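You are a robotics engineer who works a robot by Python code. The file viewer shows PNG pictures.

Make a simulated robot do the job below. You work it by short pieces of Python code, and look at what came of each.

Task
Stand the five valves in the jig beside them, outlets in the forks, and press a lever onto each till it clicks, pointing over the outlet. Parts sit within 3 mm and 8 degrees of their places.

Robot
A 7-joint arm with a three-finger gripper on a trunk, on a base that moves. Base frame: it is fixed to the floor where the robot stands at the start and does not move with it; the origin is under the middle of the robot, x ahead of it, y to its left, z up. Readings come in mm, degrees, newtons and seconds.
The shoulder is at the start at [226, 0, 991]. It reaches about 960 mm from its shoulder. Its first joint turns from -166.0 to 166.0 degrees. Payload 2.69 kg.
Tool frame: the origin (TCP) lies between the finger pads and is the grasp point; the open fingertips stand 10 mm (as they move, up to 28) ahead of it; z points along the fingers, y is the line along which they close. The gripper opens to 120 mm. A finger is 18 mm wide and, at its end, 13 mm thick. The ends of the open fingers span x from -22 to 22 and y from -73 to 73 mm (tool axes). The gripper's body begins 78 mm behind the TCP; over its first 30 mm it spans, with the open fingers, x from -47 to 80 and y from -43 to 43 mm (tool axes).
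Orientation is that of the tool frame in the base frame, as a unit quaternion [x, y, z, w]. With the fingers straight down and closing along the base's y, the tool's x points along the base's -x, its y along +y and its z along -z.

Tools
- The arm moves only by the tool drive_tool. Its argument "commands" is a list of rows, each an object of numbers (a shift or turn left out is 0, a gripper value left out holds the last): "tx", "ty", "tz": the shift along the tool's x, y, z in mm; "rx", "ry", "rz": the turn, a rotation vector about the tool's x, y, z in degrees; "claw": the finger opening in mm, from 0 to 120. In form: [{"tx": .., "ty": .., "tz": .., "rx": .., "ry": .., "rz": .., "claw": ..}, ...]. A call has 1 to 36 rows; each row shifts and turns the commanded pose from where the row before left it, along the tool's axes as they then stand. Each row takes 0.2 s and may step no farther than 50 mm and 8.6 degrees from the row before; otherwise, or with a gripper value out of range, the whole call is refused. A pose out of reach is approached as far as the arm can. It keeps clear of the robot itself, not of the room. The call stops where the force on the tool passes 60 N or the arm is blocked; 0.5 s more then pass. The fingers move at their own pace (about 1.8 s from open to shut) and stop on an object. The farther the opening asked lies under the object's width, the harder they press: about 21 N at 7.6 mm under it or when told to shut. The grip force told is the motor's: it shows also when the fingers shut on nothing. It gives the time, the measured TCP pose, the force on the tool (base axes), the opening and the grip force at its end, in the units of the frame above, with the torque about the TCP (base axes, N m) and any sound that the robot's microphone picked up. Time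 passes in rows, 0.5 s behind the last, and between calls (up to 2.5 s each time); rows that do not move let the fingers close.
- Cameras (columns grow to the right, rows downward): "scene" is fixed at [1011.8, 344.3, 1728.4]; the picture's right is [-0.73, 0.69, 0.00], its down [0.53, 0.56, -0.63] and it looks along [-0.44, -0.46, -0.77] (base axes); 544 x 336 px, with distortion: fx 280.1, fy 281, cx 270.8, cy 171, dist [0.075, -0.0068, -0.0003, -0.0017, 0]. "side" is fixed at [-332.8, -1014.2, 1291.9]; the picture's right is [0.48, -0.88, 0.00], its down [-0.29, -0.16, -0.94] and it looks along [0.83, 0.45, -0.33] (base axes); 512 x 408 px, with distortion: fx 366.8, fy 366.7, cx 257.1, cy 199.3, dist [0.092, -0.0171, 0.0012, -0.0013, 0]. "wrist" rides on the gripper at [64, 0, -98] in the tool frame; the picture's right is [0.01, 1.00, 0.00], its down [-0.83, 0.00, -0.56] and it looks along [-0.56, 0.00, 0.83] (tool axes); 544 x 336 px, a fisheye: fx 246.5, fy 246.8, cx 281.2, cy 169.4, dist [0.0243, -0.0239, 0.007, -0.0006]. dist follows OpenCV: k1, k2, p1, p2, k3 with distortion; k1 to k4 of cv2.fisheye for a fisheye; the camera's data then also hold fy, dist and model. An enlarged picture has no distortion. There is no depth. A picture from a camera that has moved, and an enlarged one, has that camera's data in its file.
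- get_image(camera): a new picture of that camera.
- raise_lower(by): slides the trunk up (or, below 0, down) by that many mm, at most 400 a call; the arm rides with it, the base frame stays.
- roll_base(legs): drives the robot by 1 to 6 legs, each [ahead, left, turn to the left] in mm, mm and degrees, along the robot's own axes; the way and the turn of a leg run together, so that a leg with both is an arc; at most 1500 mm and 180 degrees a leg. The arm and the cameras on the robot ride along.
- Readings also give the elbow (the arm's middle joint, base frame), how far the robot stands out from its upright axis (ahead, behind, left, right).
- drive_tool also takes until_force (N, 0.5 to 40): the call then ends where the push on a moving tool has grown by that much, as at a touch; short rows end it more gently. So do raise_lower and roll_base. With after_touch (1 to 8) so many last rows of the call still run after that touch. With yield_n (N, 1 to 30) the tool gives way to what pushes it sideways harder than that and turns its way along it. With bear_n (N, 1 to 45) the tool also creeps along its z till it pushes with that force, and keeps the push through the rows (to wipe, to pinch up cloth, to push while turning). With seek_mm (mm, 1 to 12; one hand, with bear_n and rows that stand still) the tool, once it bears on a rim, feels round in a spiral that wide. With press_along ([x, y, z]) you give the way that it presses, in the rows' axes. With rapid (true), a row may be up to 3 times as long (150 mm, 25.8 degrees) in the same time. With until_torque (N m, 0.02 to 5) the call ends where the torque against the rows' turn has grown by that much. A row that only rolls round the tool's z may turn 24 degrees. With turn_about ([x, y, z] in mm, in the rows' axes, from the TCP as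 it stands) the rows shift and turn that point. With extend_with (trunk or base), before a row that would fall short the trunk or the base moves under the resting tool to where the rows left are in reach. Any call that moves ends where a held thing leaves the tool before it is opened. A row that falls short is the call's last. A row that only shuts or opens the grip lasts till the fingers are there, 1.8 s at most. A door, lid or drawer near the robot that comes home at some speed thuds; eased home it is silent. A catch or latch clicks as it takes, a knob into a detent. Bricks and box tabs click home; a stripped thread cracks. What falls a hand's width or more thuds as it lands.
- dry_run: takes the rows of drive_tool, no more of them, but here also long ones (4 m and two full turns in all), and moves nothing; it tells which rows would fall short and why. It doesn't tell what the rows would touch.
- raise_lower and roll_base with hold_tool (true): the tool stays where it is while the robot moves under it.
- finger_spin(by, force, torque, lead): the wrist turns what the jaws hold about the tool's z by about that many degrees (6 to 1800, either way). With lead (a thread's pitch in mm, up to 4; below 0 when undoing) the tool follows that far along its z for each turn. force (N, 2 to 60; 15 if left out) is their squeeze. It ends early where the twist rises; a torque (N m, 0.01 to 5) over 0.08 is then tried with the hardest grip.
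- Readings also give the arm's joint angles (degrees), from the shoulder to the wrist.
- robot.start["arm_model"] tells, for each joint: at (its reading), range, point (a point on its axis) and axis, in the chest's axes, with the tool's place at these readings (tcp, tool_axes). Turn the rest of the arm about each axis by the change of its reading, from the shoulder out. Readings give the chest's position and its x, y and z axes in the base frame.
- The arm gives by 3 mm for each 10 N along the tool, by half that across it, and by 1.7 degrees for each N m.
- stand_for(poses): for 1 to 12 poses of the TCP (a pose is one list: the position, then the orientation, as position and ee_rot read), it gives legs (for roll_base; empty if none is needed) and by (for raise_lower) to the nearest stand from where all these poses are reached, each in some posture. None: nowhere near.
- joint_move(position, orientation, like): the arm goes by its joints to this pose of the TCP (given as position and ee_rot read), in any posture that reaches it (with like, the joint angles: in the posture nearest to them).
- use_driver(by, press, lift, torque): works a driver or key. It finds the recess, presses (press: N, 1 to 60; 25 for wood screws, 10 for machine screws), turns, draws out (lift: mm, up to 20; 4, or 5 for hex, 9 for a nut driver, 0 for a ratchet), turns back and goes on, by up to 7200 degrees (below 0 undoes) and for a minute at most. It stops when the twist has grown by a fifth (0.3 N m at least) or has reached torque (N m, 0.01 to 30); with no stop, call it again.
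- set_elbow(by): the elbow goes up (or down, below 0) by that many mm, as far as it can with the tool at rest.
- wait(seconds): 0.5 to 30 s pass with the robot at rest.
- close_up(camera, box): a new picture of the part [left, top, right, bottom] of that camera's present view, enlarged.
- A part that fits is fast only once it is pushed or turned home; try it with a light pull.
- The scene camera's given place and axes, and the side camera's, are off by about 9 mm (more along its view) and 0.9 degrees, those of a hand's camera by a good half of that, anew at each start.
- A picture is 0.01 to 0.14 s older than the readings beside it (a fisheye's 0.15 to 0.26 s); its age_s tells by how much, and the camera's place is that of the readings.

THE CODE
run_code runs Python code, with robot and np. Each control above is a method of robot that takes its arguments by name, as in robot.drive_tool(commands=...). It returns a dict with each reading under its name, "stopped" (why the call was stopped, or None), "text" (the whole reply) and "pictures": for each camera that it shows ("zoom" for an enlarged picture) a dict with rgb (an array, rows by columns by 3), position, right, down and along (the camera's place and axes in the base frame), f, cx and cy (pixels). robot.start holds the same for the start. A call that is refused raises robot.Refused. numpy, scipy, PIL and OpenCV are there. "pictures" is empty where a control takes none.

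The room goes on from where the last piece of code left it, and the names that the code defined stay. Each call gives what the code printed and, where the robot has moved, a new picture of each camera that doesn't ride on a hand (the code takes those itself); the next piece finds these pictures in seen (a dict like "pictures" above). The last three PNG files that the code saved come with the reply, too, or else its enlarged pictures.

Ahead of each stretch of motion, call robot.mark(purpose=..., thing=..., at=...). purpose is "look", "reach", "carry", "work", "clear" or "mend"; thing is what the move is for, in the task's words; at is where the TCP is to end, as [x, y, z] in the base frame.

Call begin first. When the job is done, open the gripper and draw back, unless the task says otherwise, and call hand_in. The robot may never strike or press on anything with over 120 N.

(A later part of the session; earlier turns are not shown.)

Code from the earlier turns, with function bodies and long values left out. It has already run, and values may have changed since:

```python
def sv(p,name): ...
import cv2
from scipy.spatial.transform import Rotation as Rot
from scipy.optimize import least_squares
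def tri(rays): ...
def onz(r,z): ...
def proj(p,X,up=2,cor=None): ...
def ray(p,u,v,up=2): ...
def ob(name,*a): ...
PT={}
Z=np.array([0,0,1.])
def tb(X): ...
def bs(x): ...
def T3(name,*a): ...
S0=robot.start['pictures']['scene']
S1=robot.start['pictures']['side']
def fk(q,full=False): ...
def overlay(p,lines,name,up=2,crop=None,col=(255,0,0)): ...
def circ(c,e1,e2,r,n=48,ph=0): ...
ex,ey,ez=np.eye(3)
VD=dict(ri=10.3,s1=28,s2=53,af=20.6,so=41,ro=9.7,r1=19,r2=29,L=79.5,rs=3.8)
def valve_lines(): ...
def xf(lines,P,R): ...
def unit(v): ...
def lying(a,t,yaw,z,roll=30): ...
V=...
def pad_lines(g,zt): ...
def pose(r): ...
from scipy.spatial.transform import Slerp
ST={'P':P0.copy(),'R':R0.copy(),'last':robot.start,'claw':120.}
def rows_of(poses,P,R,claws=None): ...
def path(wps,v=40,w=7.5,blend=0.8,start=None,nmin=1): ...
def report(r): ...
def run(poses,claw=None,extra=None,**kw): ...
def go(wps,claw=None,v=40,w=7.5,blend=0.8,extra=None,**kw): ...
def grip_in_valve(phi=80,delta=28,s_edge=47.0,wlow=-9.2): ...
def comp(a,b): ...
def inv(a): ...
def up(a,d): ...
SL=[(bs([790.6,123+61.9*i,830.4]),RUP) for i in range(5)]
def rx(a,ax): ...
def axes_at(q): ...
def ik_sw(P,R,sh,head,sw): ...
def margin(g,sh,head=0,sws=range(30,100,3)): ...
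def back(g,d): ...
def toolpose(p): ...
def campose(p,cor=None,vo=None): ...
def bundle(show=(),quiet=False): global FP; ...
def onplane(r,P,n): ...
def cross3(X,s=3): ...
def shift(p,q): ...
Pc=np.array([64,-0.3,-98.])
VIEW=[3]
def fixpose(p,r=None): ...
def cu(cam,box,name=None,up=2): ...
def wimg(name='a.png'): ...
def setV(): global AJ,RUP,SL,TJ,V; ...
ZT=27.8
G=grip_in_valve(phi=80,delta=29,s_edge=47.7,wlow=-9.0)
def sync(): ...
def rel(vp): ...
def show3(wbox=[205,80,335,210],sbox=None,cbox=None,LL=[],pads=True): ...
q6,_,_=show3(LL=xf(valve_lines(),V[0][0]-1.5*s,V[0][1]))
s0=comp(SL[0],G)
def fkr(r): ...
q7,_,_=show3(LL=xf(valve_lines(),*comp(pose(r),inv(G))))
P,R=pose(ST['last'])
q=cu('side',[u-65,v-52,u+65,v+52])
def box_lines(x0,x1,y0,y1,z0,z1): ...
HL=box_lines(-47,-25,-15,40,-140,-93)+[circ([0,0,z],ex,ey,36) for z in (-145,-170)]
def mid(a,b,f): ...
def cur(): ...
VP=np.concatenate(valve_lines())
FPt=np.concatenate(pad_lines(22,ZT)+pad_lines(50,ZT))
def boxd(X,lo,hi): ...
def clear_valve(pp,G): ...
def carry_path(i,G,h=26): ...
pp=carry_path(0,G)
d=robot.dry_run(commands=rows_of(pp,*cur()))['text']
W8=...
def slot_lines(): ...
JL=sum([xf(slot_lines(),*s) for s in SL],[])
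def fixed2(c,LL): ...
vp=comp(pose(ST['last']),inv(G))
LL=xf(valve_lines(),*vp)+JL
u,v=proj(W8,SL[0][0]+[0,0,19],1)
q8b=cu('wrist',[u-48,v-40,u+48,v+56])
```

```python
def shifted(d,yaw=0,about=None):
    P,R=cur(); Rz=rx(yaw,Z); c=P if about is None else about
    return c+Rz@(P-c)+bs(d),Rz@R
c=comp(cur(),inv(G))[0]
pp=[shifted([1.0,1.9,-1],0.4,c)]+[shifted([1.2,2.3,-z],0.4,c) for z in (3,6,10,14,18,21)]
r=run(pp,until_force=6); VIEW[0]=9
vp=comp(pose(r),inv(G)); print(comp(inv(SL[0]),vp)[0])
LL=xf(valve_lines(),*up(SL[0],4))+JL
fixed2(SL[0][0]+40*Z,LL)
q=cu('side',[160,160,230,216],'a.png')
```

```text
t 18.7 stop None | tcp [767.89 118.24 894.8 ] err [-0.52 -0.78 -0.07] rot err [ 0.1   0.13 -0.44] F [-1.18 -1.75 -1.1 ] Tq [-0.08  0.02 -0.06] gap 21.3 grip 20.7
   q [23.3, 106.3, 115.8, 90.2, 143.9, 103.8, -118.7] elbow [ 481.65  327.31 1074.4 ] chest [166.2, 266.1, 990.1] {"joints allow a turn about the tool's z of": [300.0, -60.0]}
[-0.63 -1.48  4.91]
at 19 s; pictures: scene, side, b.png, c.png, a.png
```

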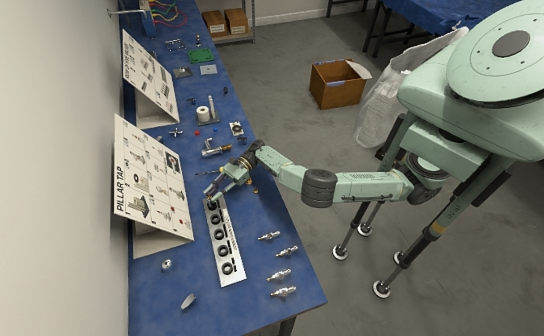

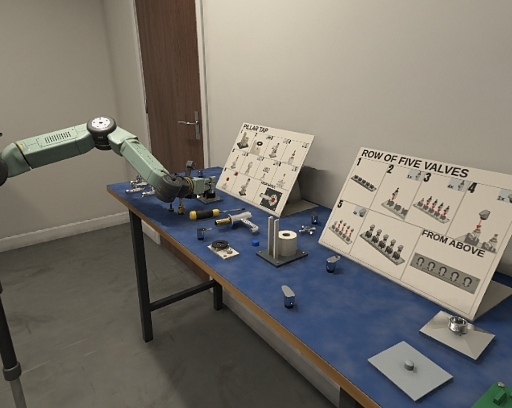

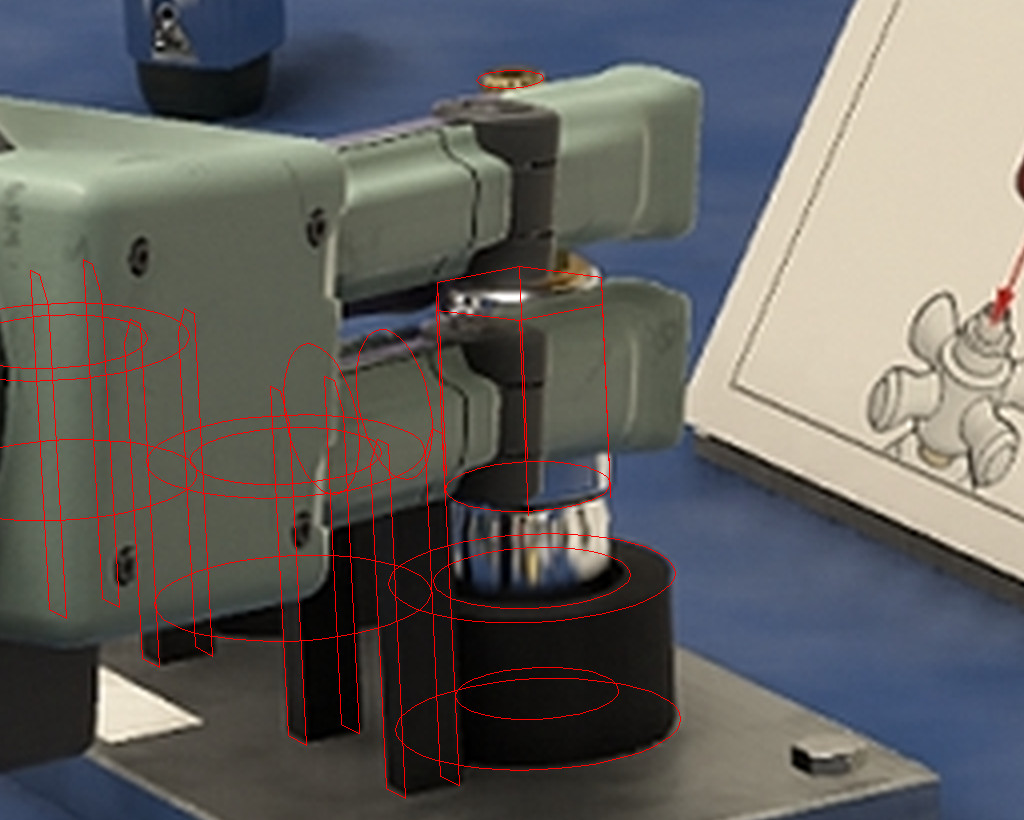

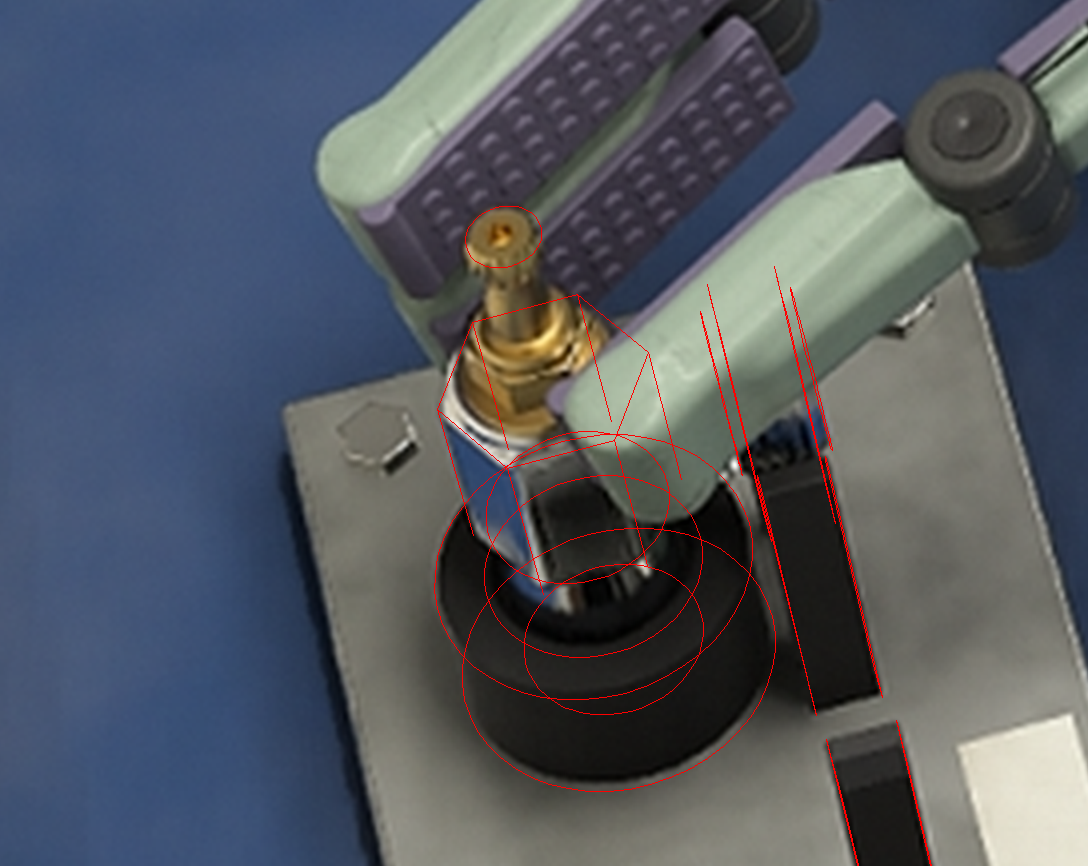

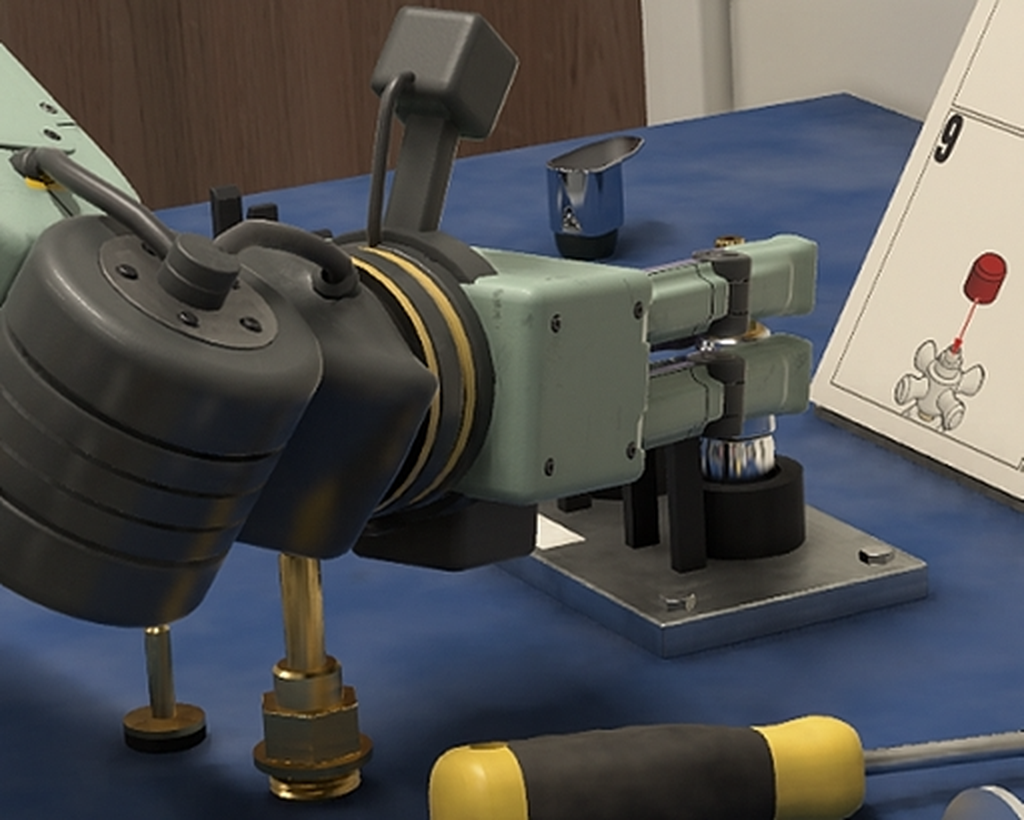

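```python
def lst(x): return [round(float(v),1) for v in x]
G=grip_in_valve(phi=80,delta=29,s_edge=47.7,wlow=-9.0)
def release_and_next(i,nm,nm2):
    a=cur()
    robot.mark(purpose='clear',thing=nm,at=lst(back(up(a,55),25)[0]))
    r=run([],extra=[{'claw':30}])
    g=comp(V[i],G); b=back(up(a,55),25); c=back(g,75)
    robot.mark(purpose='reach',thing=nm2,at=lst(g[0]))
    pp=path([up(a,28),b,up(mid(b,c,0.5),10),c,back(g,36)],v=[18,25,35,35,20],w=8,blend=0.7)
    d=robot.dry_run(commands=rows_of(pp,*cur()))['text']; print(len(pp),d)
    r=run(pp,claw=[30]*5+[34]*(len(pp)-5),extra=[{'tx':0},{'tx':0}]); VIEW[0]+=1
    return g
g1=release_and_next(1,'first valve','second valve')
def best():
    r=ST['last']; P,R=pose(r); P2,R2=fkr(r)
    return (P+P2)/2,Rot.from_matrix([R,R2]).mean().as_matrix()
q10=cu('wrist',[205,70,335,200]); overlay(q10,xf(valve_lines(),*V[1]),'a.png')
fixed2(SL[0][0]+40*Z,xf(valve_lines(),*SL[0]))
print('best',tb(best()[0]),'cam',tb(q10['pos0']-best()[1]@Pc))
```

```text
t 19.2 stop None | tcp [768.09 118.77 894.8 ] err [-0.32 -0.25 -0.07] rot err [ 0.03  0.09 -0.35] F [ 0.33  0.48 -0.3 ] Tq [ 0.03  0.05 -0.01] gap 30.2 grip 0.1
   q [23.2, 106.3, 115.7, 90.3, 143.9, 103.8, -118.7] elbow [ 482.46  329.88 1073.8 ] chest [166.2, 266.3, 990.1] {'mean force': [-0.25, -0.45, -0.19], "joints allow a turn about the tool's z of": [300.0, -60.0]}
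19 every row is in reach
t 23.5 stop None | tcp [651.61 307.1  886.5 ] err [-0.96 -1.25 -0.64] rot err [ 0.34 -0.16  0.09] F [-0.49  0.11  0.4 ] Tq [-0.01 -0.04  0.02] gap 33.6 grip 0.2
   q [-15.2, 104.9, 87.1, 85.5, 67.7, 100.3, -47.1] elbow [ 421.56  548.87 1082.9 ] chest [166.2, 266.2, 990.3] {'mean force': [-0.08, -0.28, 0.03], "joints allow a turn about the tool's z of": [220.0, -130.0]}
best [651.73 307.14 886.47] cam [652.15 307.97 886.4 ]
at 24 s; pictures: scene, side, a.png, b.png, c.png
```

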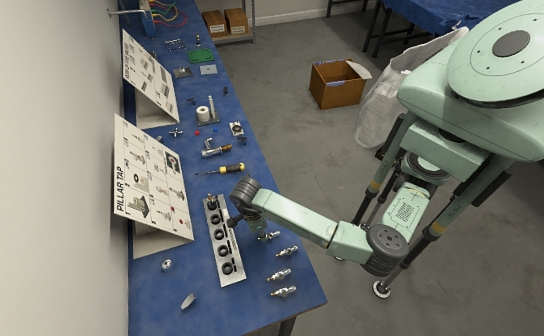

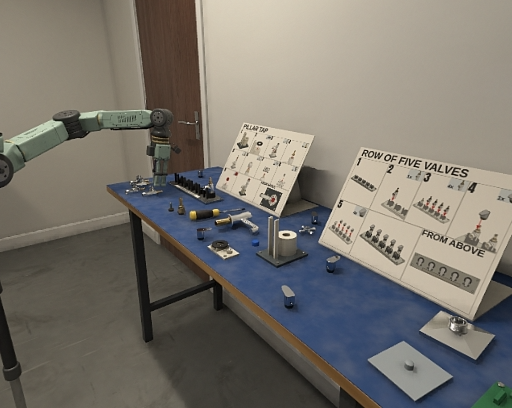

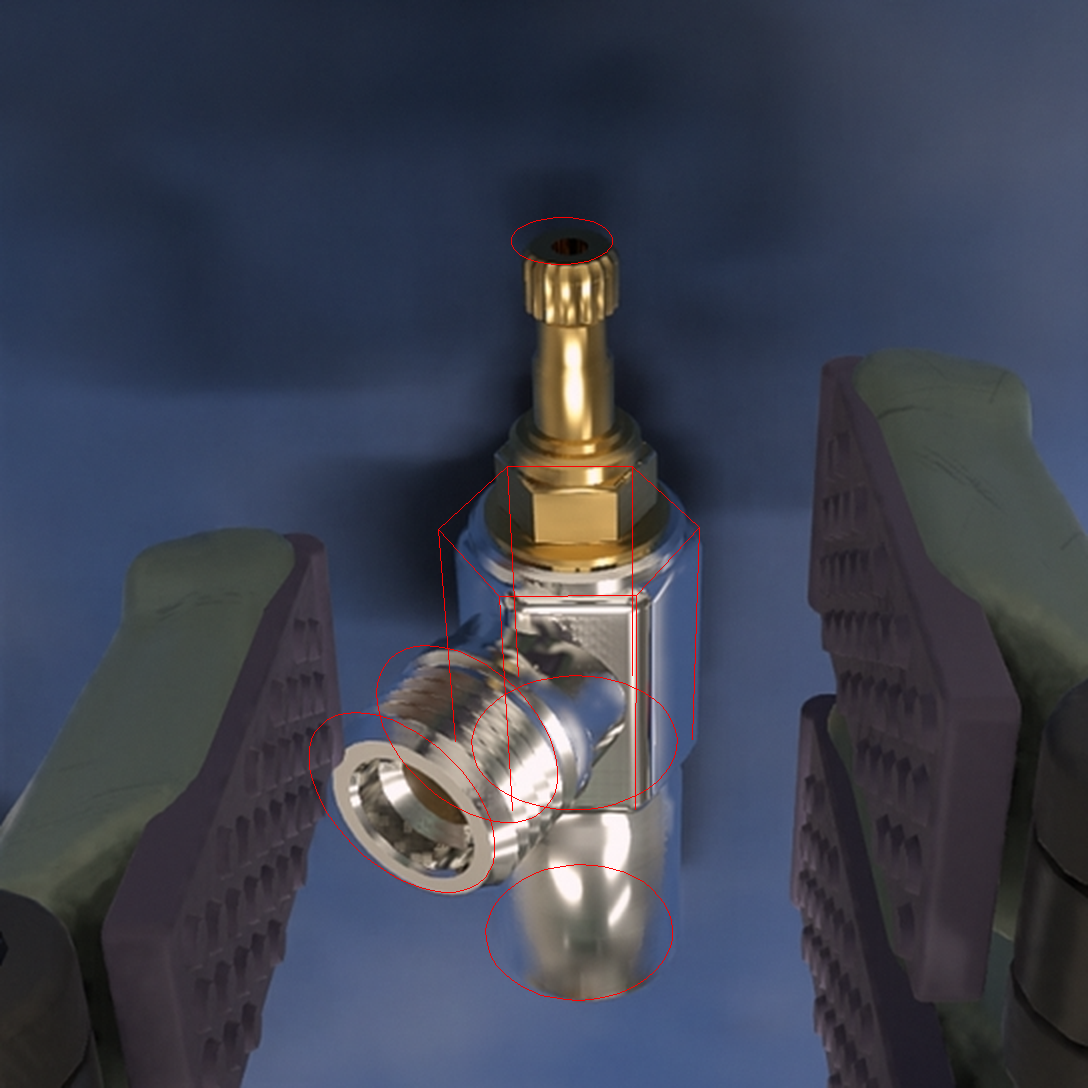

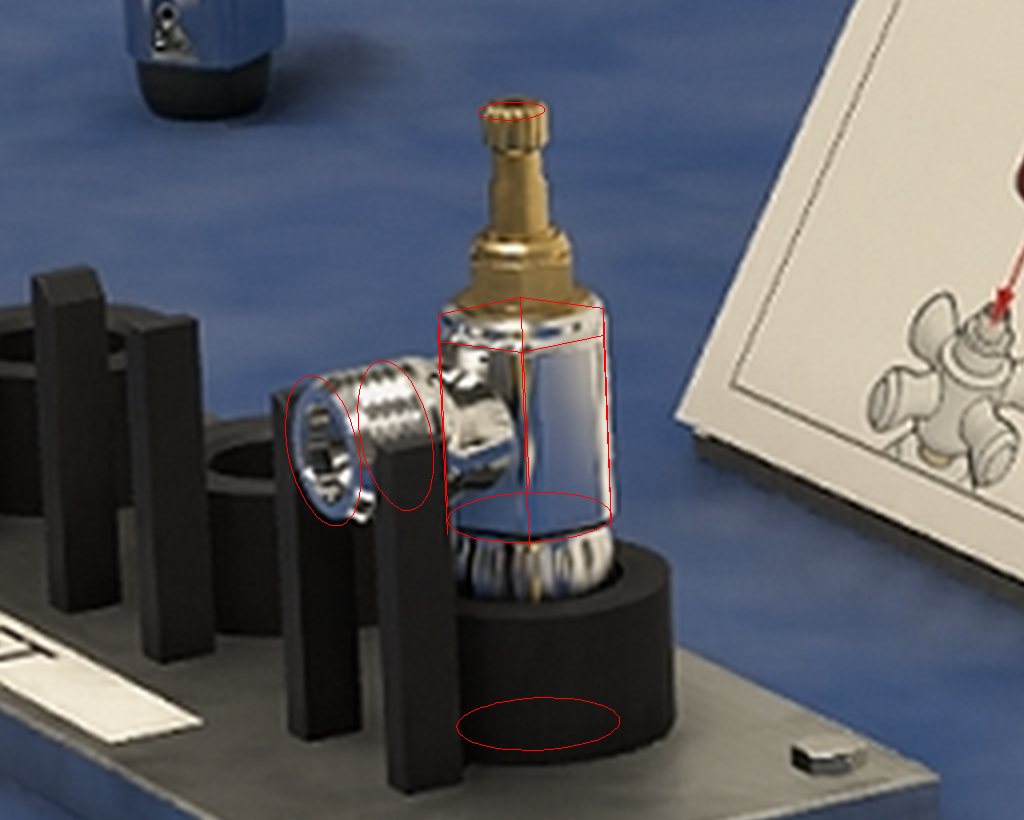

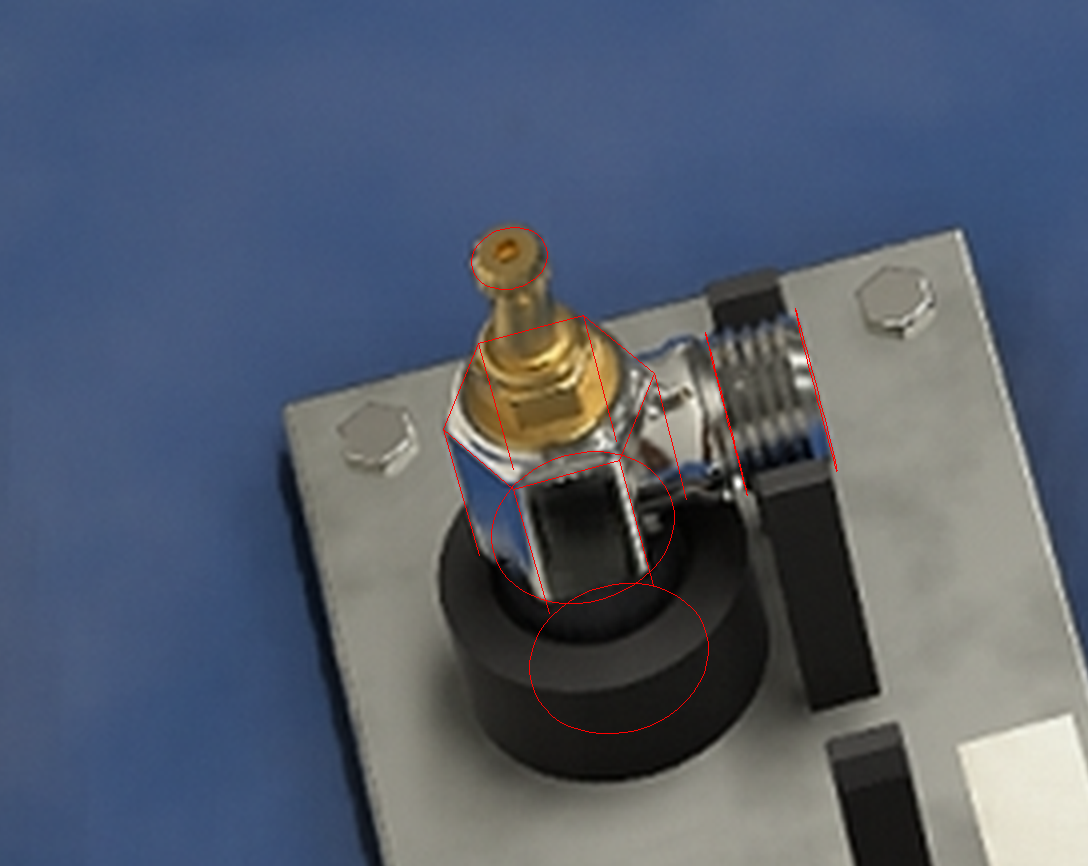

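```python
def pick_valve(i,q,uv,nm):
    g=comp(V[i],G); Xm=V[i][0]+V[i][1][:,2]*VD['L']; Xs=onz(ray(q,*uv),Xm[2])
    Pt=pose(ST['last'])[0]+(Xm-Xs); Pt[2]=(best()[0][2]+ST['P'][2]-0.3)/2
    print('true - commanded',tb(Pt-ST['P'])); ST['P']=Pt
    pp=path([up(g,-0.3)],v=12,blend=0.6)
    r=run(pp,extra=[{'tx':0},{'claw':0}]); VIEW[0]+=1
    return r
def carry_valve(i,nm):
    robot.mark(purpose='carry',thing=nm,at=lst(comp(SL[i],G)[0]))
    s=comp(SL[i],G); a=up(cur(),40); b=up(s,66)
    pp=path([a,up(mid(a,b,0.55),22),b,up(s,26)],v=[20,35,35,18],w=8,blend=0.7)
    cl=clear_valve(pp,G); d=robot.dry_run(commands=rows_of(pp,*cur()))['text']; print(len(pp),cl,d)
    assert min(cl)>=7 and 'every row' in d
    r=run(pp,extra=[{'tx':0},{'tx':0}]); VIEW[0]+=1
    vp=comp(pose(r),inv(G)); LL=xf(valve_lines(),*vp)+xf(slot_lines(),*SL[i])
    q=cu('wrist',[185,90,365,270]); overlay(q,LL,'a.png')
    b,c=fixed2(SL[i][0]+55*Z,LL)
    print('reading: valve in slot',comp(inv(SL[i]),vp)[0],'best',comp(inv(SL[i]),comp(best(),inv(G)))[0])
    return q,b,c
r=pick_valve(1,q10,(570,246),'second valve')
q=cu('wrist',[205,80,335,210]); overlay(q,xf(valve_lines(),*comp(pose(r),inv(G))),'a.png')
def same(q,ref=q7,box=(240,140,325,400)):
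    t=ref['rgb'][box[1]:box[3],box[0]:box[2]]; m=cv2.matchTemplate(q['rgb'],t,cv2.TM_CCOEFF_NORMED); _,v,_,l=cv2.minMaxLoc(m); return np.array(l)-box[:2],v
d,v=same(q,q6); print(d,v)
if 20.5<r['finger_gap']<22.5 and np.abs(d).max()<12: Q=carry_valve(1,'second valve')
```

```text
true - commanded [-0.48 -0.63 -0.48]
t 25.5 stop None | tcp [647.12 308.02 854.2 ] err [0.81 0.23 2.81] rot err [ 0.06  0.02 -0.02] F [-0.13  0.05  0.2 ] Tq [0.   0.01 0.  ] gap 21.6 grip 20.9
   q [-16.5, 102.4, 89.0, 88.5, 69.6, 97.3, -47.9] elbow [ 418.63  555.78 1067.5 ] chest [166.2, 266.2, 990.3] {'mean force': [-0.22, -0.06, -0.13], "joints allow a turn about the tool's z of": [220.0, -130.0]}
[-1  0] 0.936856746673584
18 [88, 88, 89, 81, 67, 56, 50, 51, 53, 45, 37, 19, 12, 17, 14, 9, 9, 9] every row is in reach
t 29.7 stop None | tcp [768.   178.42 917.7 ] err [ 0.91 -0.43  1.83] rot err [ 0.3  -0.14 -0.28] F [1.08 0.05 0.  ] Tq [-0.01 -0.02  0.  ] gap 21.6 grip 21.1
   q [12.7, 108.4, 111.7, 99.5, 146.8, 103.6, -117.1] elbow [ 476.61  388.88 1092.1 ] chest [166.2, 266.2, 990.3] {'mean force': [0.48, -0.23, -1.05], "joints allow a turn about the tool's z of": [300.0, -70.0]}
reading: valve in slot [-1.11  0.21 27.94] best [-0.53  0.68 27.71]
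at 30 s; pictures: scene, side, a.png, b.png, c.png
```

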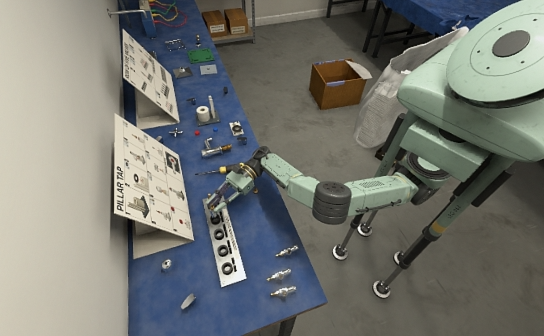

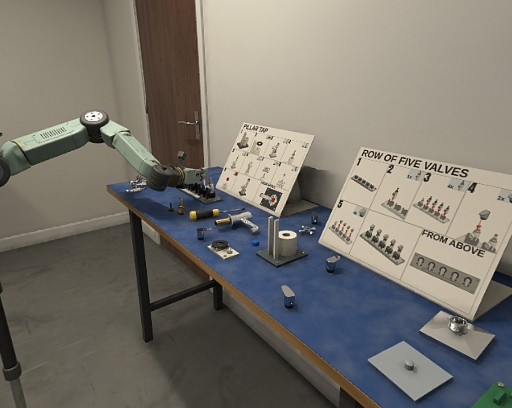

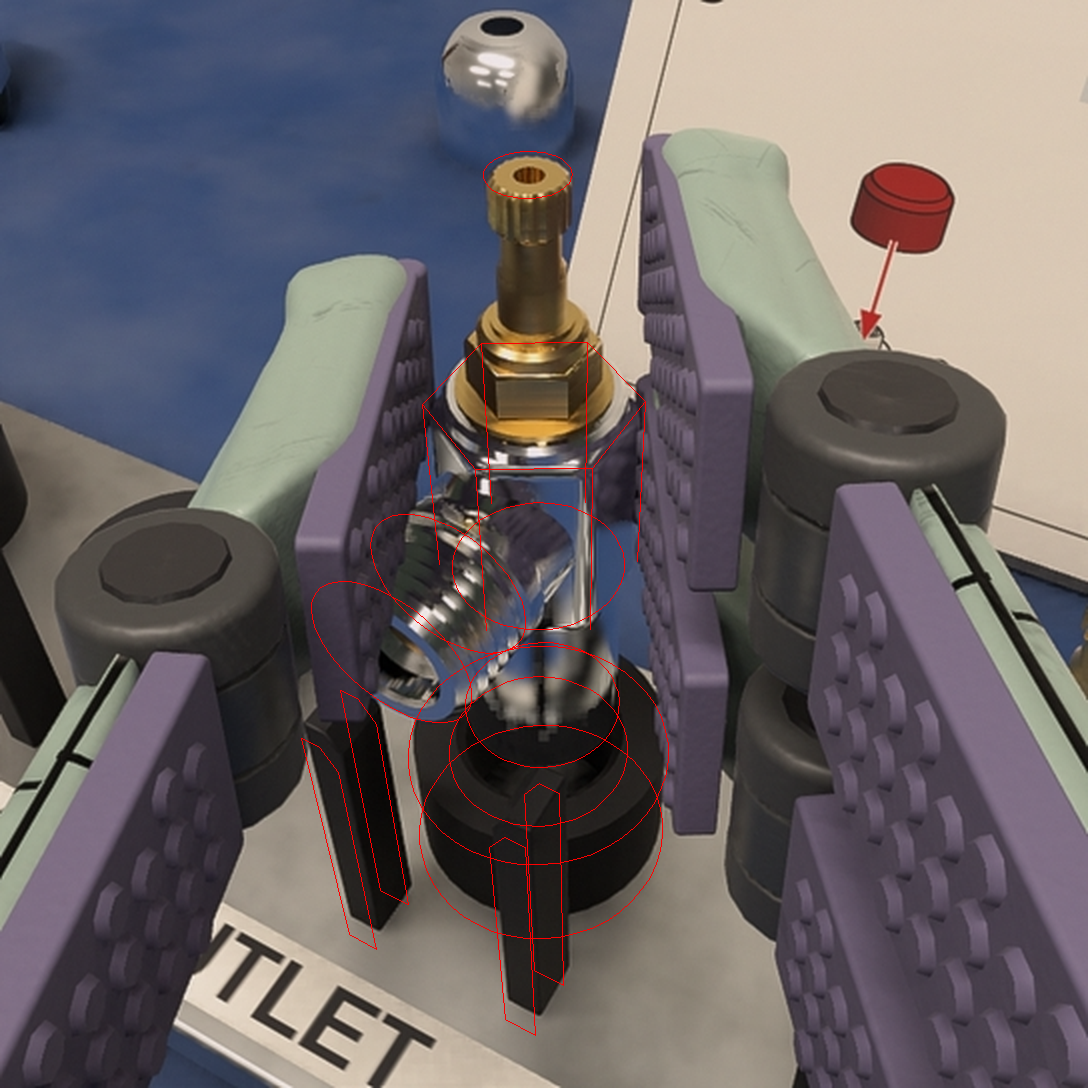

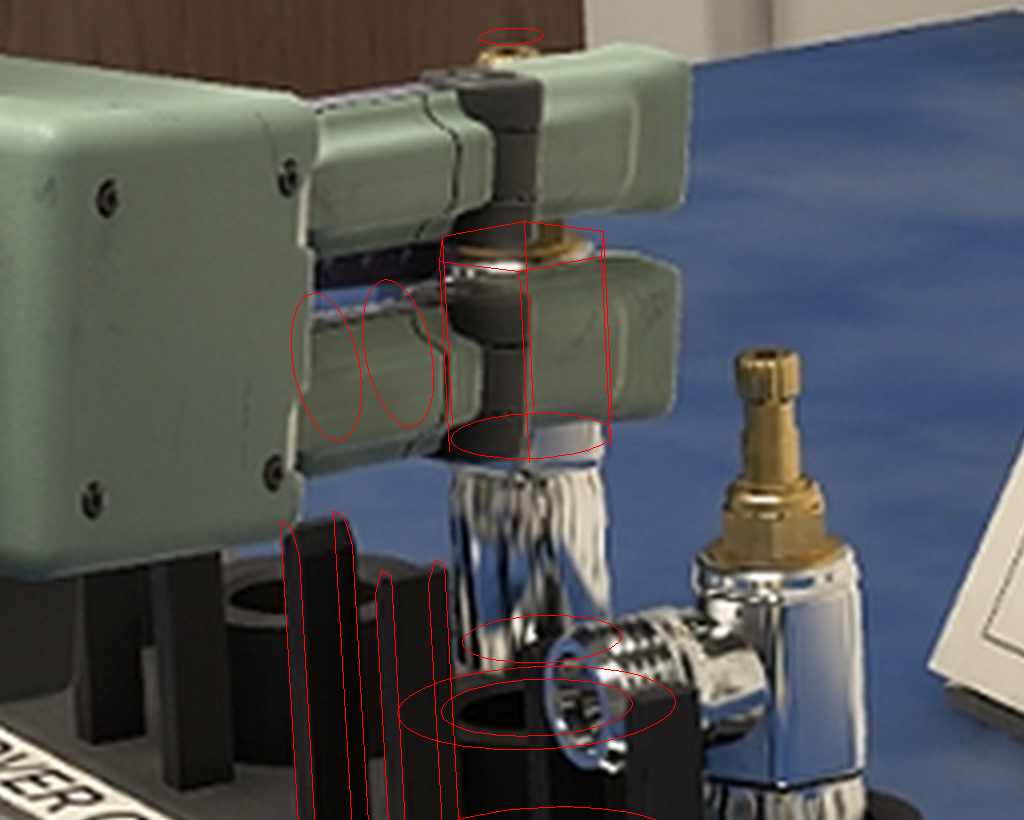

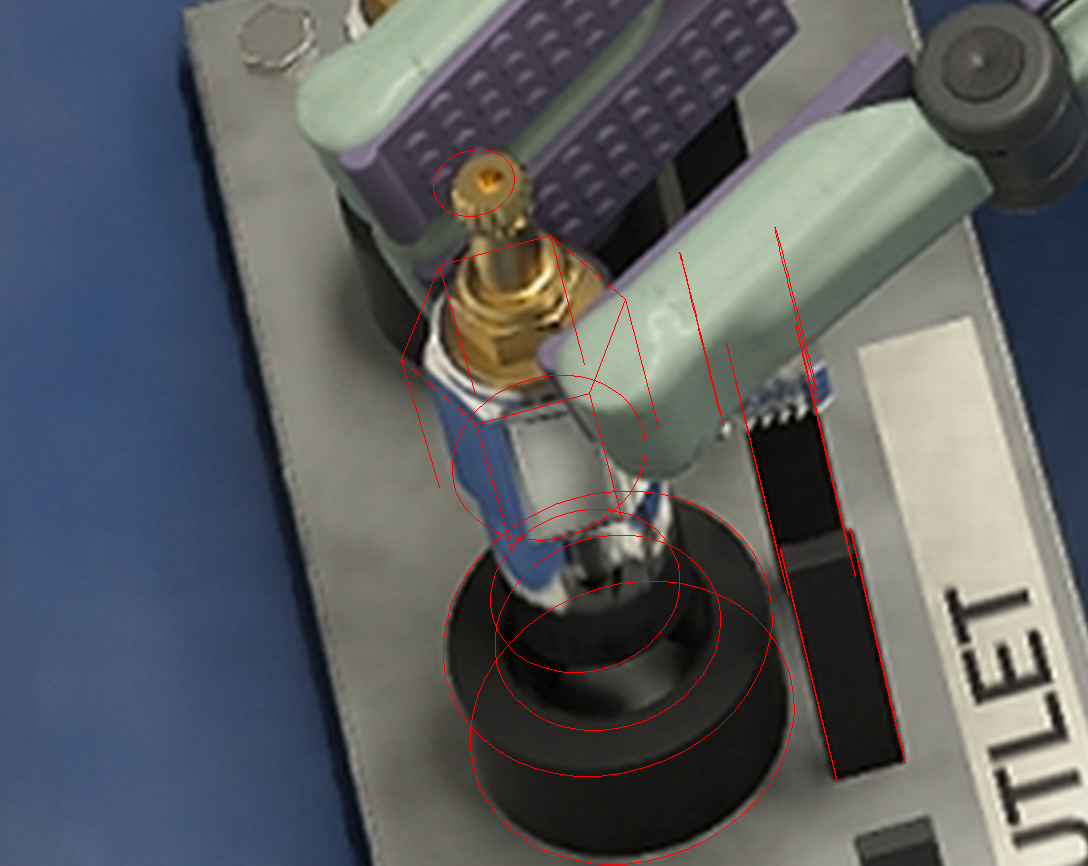

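```python
def valve_offset(i,Q,ws,sd,sc,r=None):
    vp=comp(pose(r or ST['last']),inv(G)); top=vp[0]+vp[1][:,2]*VD['L']; feet=np.array([[27,-10,0],[27,14.5,0]])@SL[i][1].T+SL[i][0]
    def res(d):
        o=list(((proj(Q[0],feet-d)-ws)/2).ravel())
        if sd is not None: o+=list((proj(Q[1],top+d,4)-[512,410]-sd)/3)
        if sc is not None: o+=list((proj(Q[2],top+d,4)-[544,233]-sc)/3)
        return np.r_[o,d/1.5]
    s=least_squares(res,np.zeros(3)); off=tb(vp[0]+vp[1][:,2]*40+s.x-SL[i][0])-[0,0,40]
    print('offset a,t,h',off,'res',s.fun); return off
def insert_valve(i,off,h=2.0):
    dz=off[2]-h
    pp=[shifted([-off[0]*.8,-off[1]*.8,-1.5])]+[shifted([-off[0],-off[1],-z]) for z in np.r_[4,8,12.5,17,21,24]*dz/24]
    r=run(pp,until_force=7); VIEW[0]+=1
    fixed2(SL[i][0]+40*Z,xf(valve_lines(),*up(SL[i],h)))
    return r
off=valve_offset(1,Q,[[380,931],[540,1016]],[507,52],[490,179])
r=insert_valve(1,off)
```

```text
offset a,t,h [-0.69 -1.05 26.49] res [-0.49  0.37 -1.23  0.36 -1.55 -0.44  0.66  0.76 -1.21  0.09 -0.97]
t 31.5 stop None | tcp [766.02 179.39 892.2 ] err [-1.76 -0.52  0.82] rot err [ 0.29 -0.32 -0.36] F [-0.88 -0.95  0.1 ] Tq [-0.03 -0.05 -0.01] gap 21.6 grip 20.9
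   q [14.7, 108.9, 116.8, 99.1, 145.4, 102.1, -121.7] elbow [ 476.02  383.67 1092.2 ] chest [166.1, 266.2, 989.9] {"joints allow a turn about the tool's z of": [300.0, -60.0]}
at 31 s; pictures: scene, side, b.png, c.png
```

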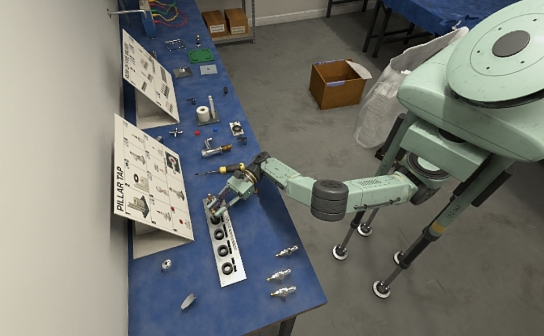

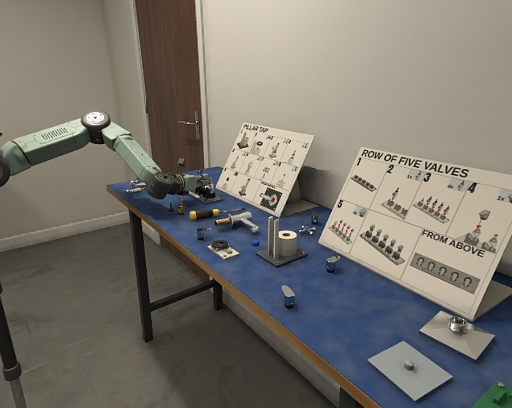

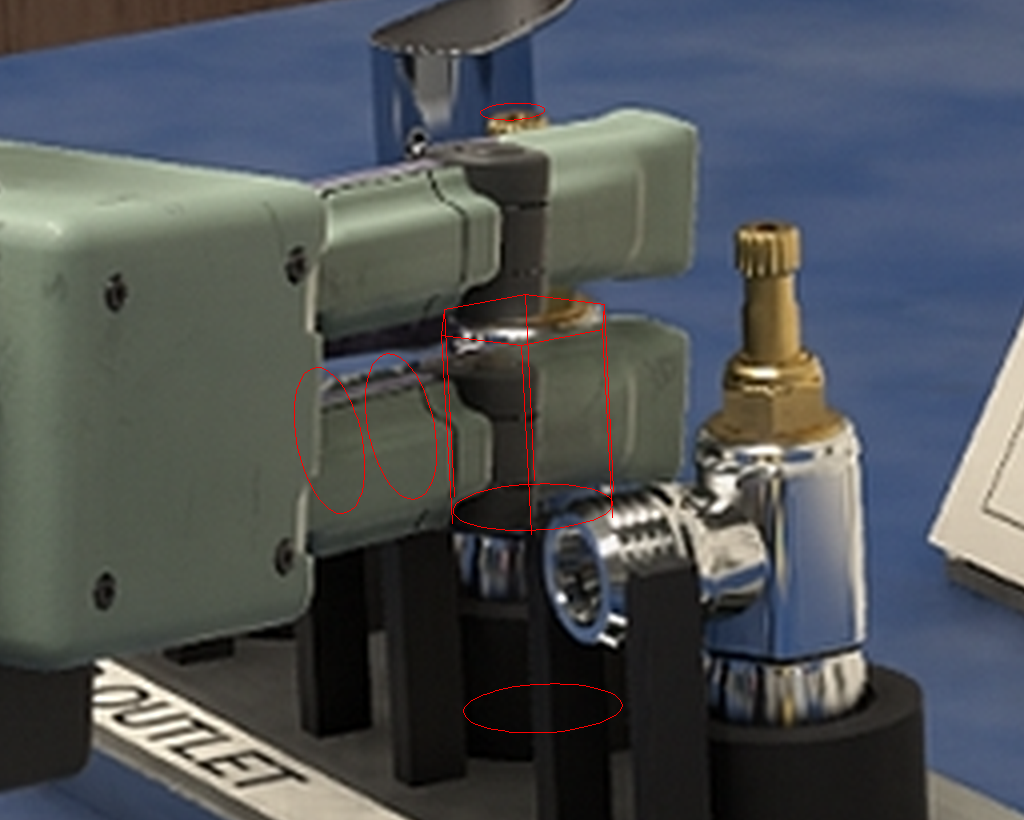

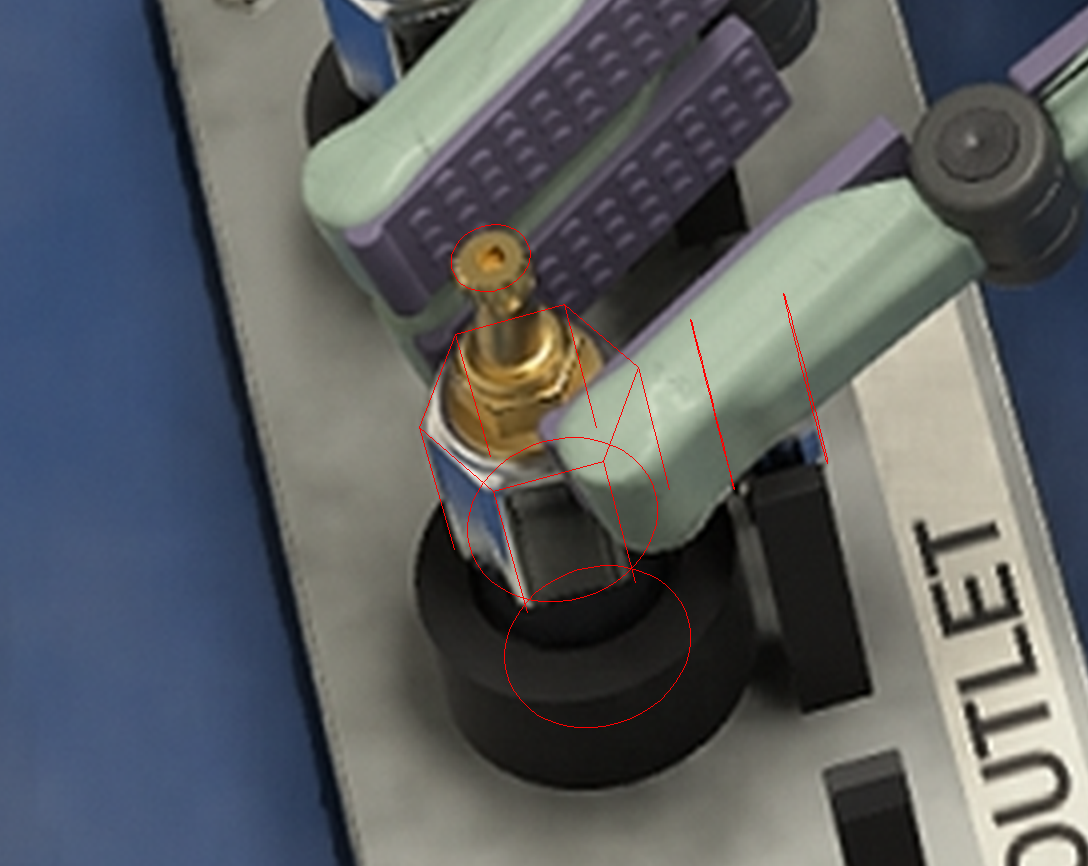

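```python
def release_and_next(i,nm,nm2):
    a=cur()
    robot.mark(purpose='clear',thing=nm,at=lst(back(up(a,55),25)[0]))
    r=run([],extra=[{'claw':26.5}])
    g=comp(V[i],G); b=back(up(a,55),25); c=back(g,75)
    robot.mark(purpose='reach',thing=nm2,at=lst(g[0]))
    pp=path([up(a,30),b,up(mid(b,c,0.5),10),c,back(g,36)],v=[18,25,35,35,20],w=8,blend=0.7)
    d=robot.dry_run(commands=rows_of(pp,*cur()))['text']; print(len(pp),d); assert 'every row' in d
    r=run(pp,claw=[26.5]*5+[34]*(len(pp)-5),extra=[{'tx':0},{'tx':0}]); VIEW[0]+=1
    q=cu('wrist',[205,70,335,200]); overlay(q,xf(valve_lines(),*V[i]),'a.png')
    fixed2(SL[i-1][0]+40*Z,xf(valve_lines(),*SL[i-1]))
    return q
q=release_and_next(2,'second valve','third valve')
def stem_px(q):
    d,v=same(q,q10,(250,105,322,230)); print('match',d,v); return np.array([570,246])+2*d
print(stem_px(q))
```

```text
t 32.0 stop None | tcp [766.11 179.43 892.1 ] err [-1.67 -0.48  0.72] rot err [ 0.16 -0.21 -0.27] F [ 0.07  0.58 -0.5 ] Tq [0.01 0.02 0.01] gap 26.2 grip 0.0
   q [14.7, 108.9, 116.7, 99.1, 145.4, 102.1, -121.7] elbow [ 480.24  380.21 1090.3 ] chest [166.2, 266.3, 989.9] {'mean force': [-0.08, -0.43, 0.64], "joints allow a turn about the tool's z of": [300.0, -60.0]}
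19 every row is in reach
t 36.3 stop None | tcp [612.55 383.47 887.8 ] err [0.12 0.38 0.69] rot err [ 0.44 -0.16 -0.08] F [ 0.22 -0.23 -0.9 ] Tq [ 0.   -0.01  0.  ] gap 34.3 grip 0.0
   q [-28.6, 105.0, 84.7, 94.9, 67.0, 100.1, -47.1] elbow [ 365.14  608.85 1088.2 ] chest [166.2, 266.2, 990.4] {'mean force': [0.11, 0.33, -0.26], "joints allow a turn about the tool's z of": [220.0, -130.0]}
match [10  8] 0.9758380651473999
[590 262]
at 36 s; pictures: scene, side, a.png, b.png, c.png
```

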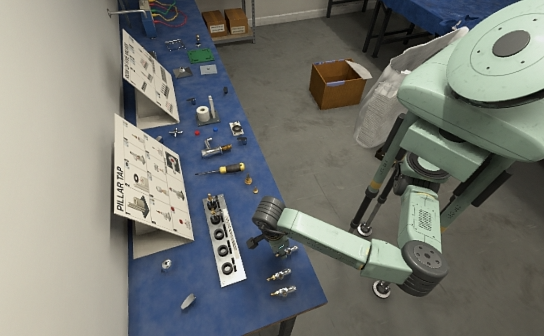

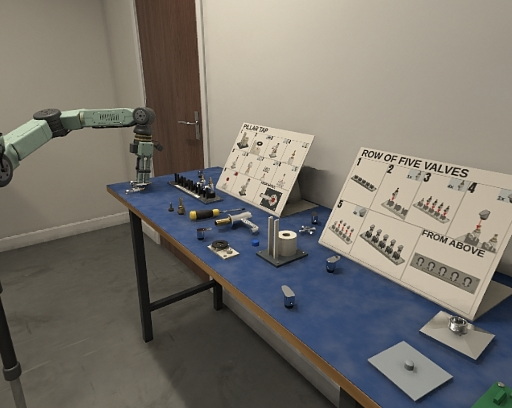

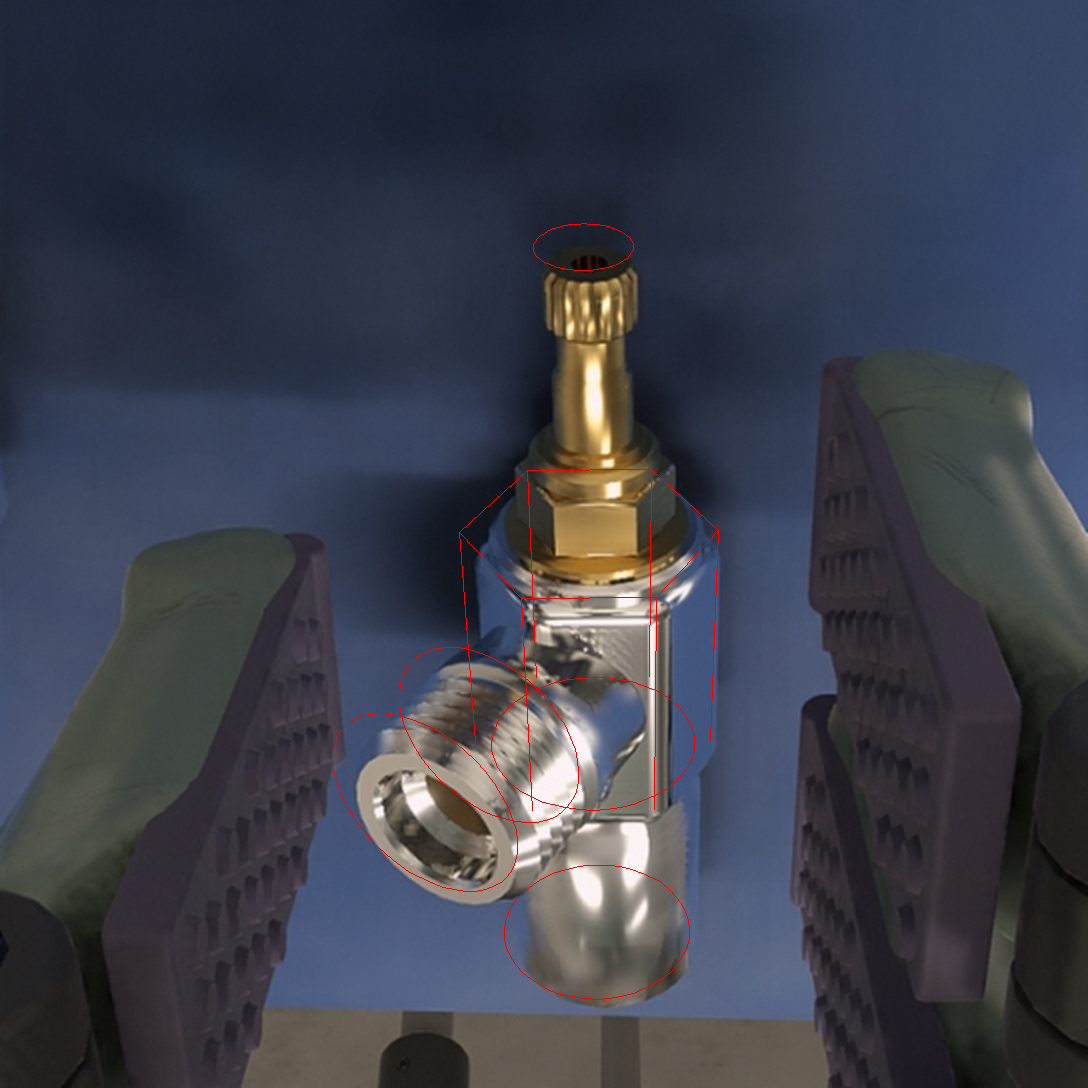

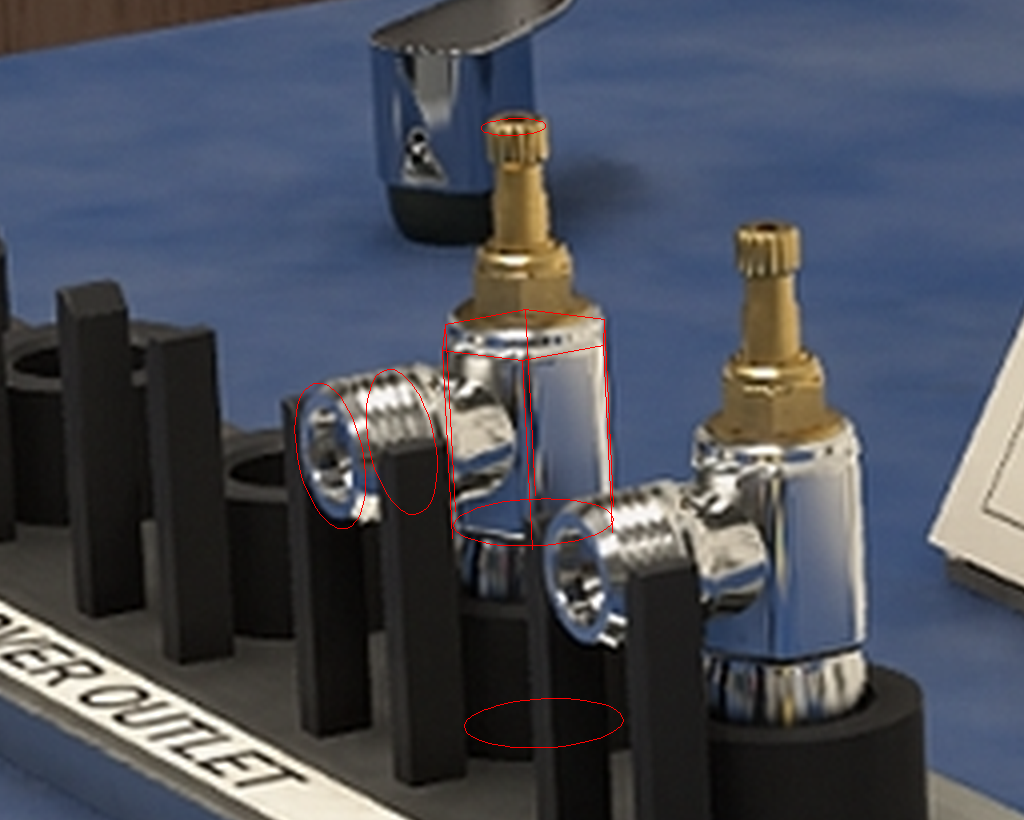

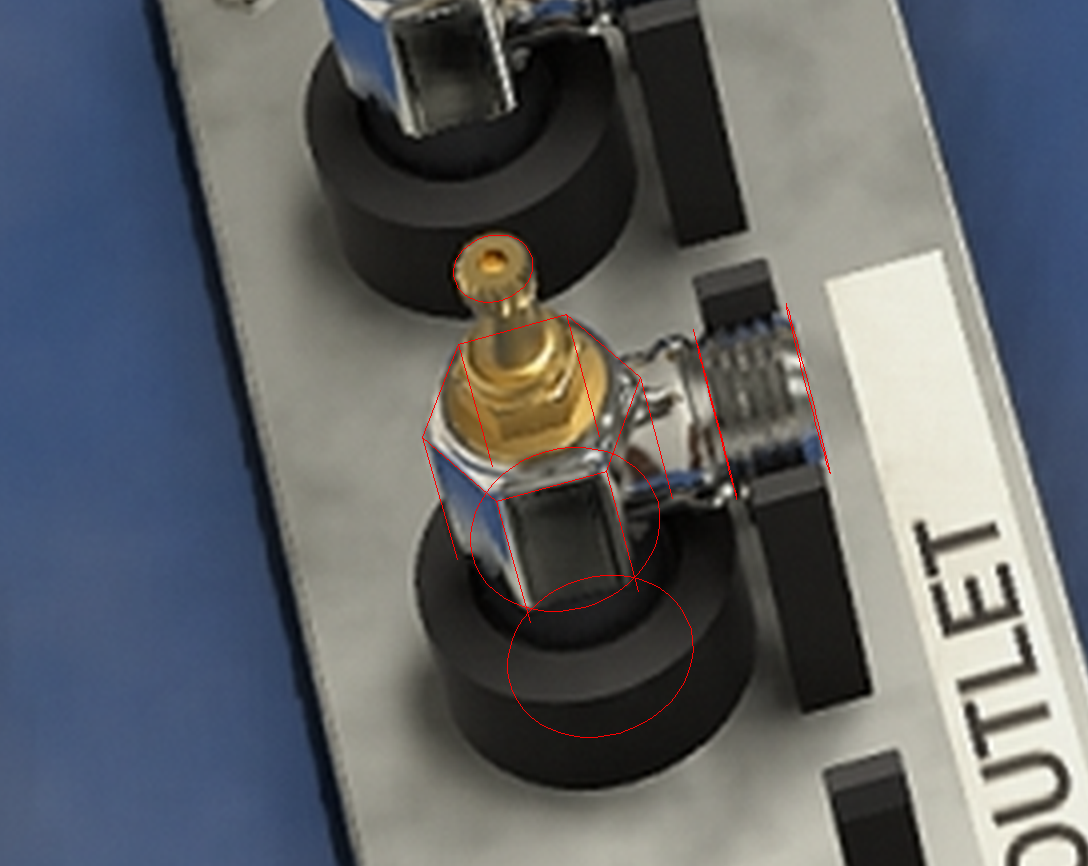

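```python
def do_pick(i,q,nm):
    r=pick_valve(i,q,stem_px(q),nm)
    q=cu('wrist',[205,80,335,210]); overlay(q,xf(valve_lines(),*comp(pose(r),inv(G))),'a.png')
    d,v=same(q,q6); print('in hand',d,v)
    if 20.5<r['finger_gap']<22.5 and np.abs(d).max()<10: return carry_valve(i,nm)
Q=do_pick(2,q,'third valve')
```

```text
match [10  8] 0.9758380651473999
true - commanded [1.39 0.96 0.29]
t 38.3 stop None | tcp [605.18 382.52 852.4 ] err [-1.05  0.41  1.03] rot err [-0.08  0.06 -0.04] F [ 0.15 -0.81 -0.6 ] Tq [0.01 0.02 0.04] gap 21.5 grip 20.9
   q [-29.8, 102.4, 87.1, 98.5, 69.2, 96.9, -48.3] elbow [ 365.65  616.89 1066.9 ] chest [166.2, 266.2, 990.4] {'mean force': [-0.04, -0.31, -0.08], "joints allow a turn about the tool's z of": [220.0, -130.0]}
in hand [1 0] 0.9063429236412048
18 [126, 127, 126, 116, 99, 83, 72, 65, 65, 58, 46, 27, 13, 17, 14, 9, 9, 9] every row is in reach
t 42.4 stop None | tcp [765.94 239.49 916.8 ] err [-1.1  -1.37  0.93] rot err [-0.04  0.15 -0.43] F [ 0.45 -0.02 -1.1 ] Tq [0.02 0.01 0.01] gap 21.5 grip 20.3
   q [3.2, 109.9, 110.9, 106.7, 148.6, 101.1, -117.9] elbow [ 463.74  445.23 1100.8 ] chest [166.8, 265.5, 989.0] {'mean force': [-0.11, -0.01, -0.99], "joints allow a turn about the tool's z of": [300.0, -70.0]}
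reading: valve in slot [ 1.18  1.56 26.88] best [ 1.1   1.25 26.21]
at 42 s; pictures: scene, side, a.png, b.png, c.png
```

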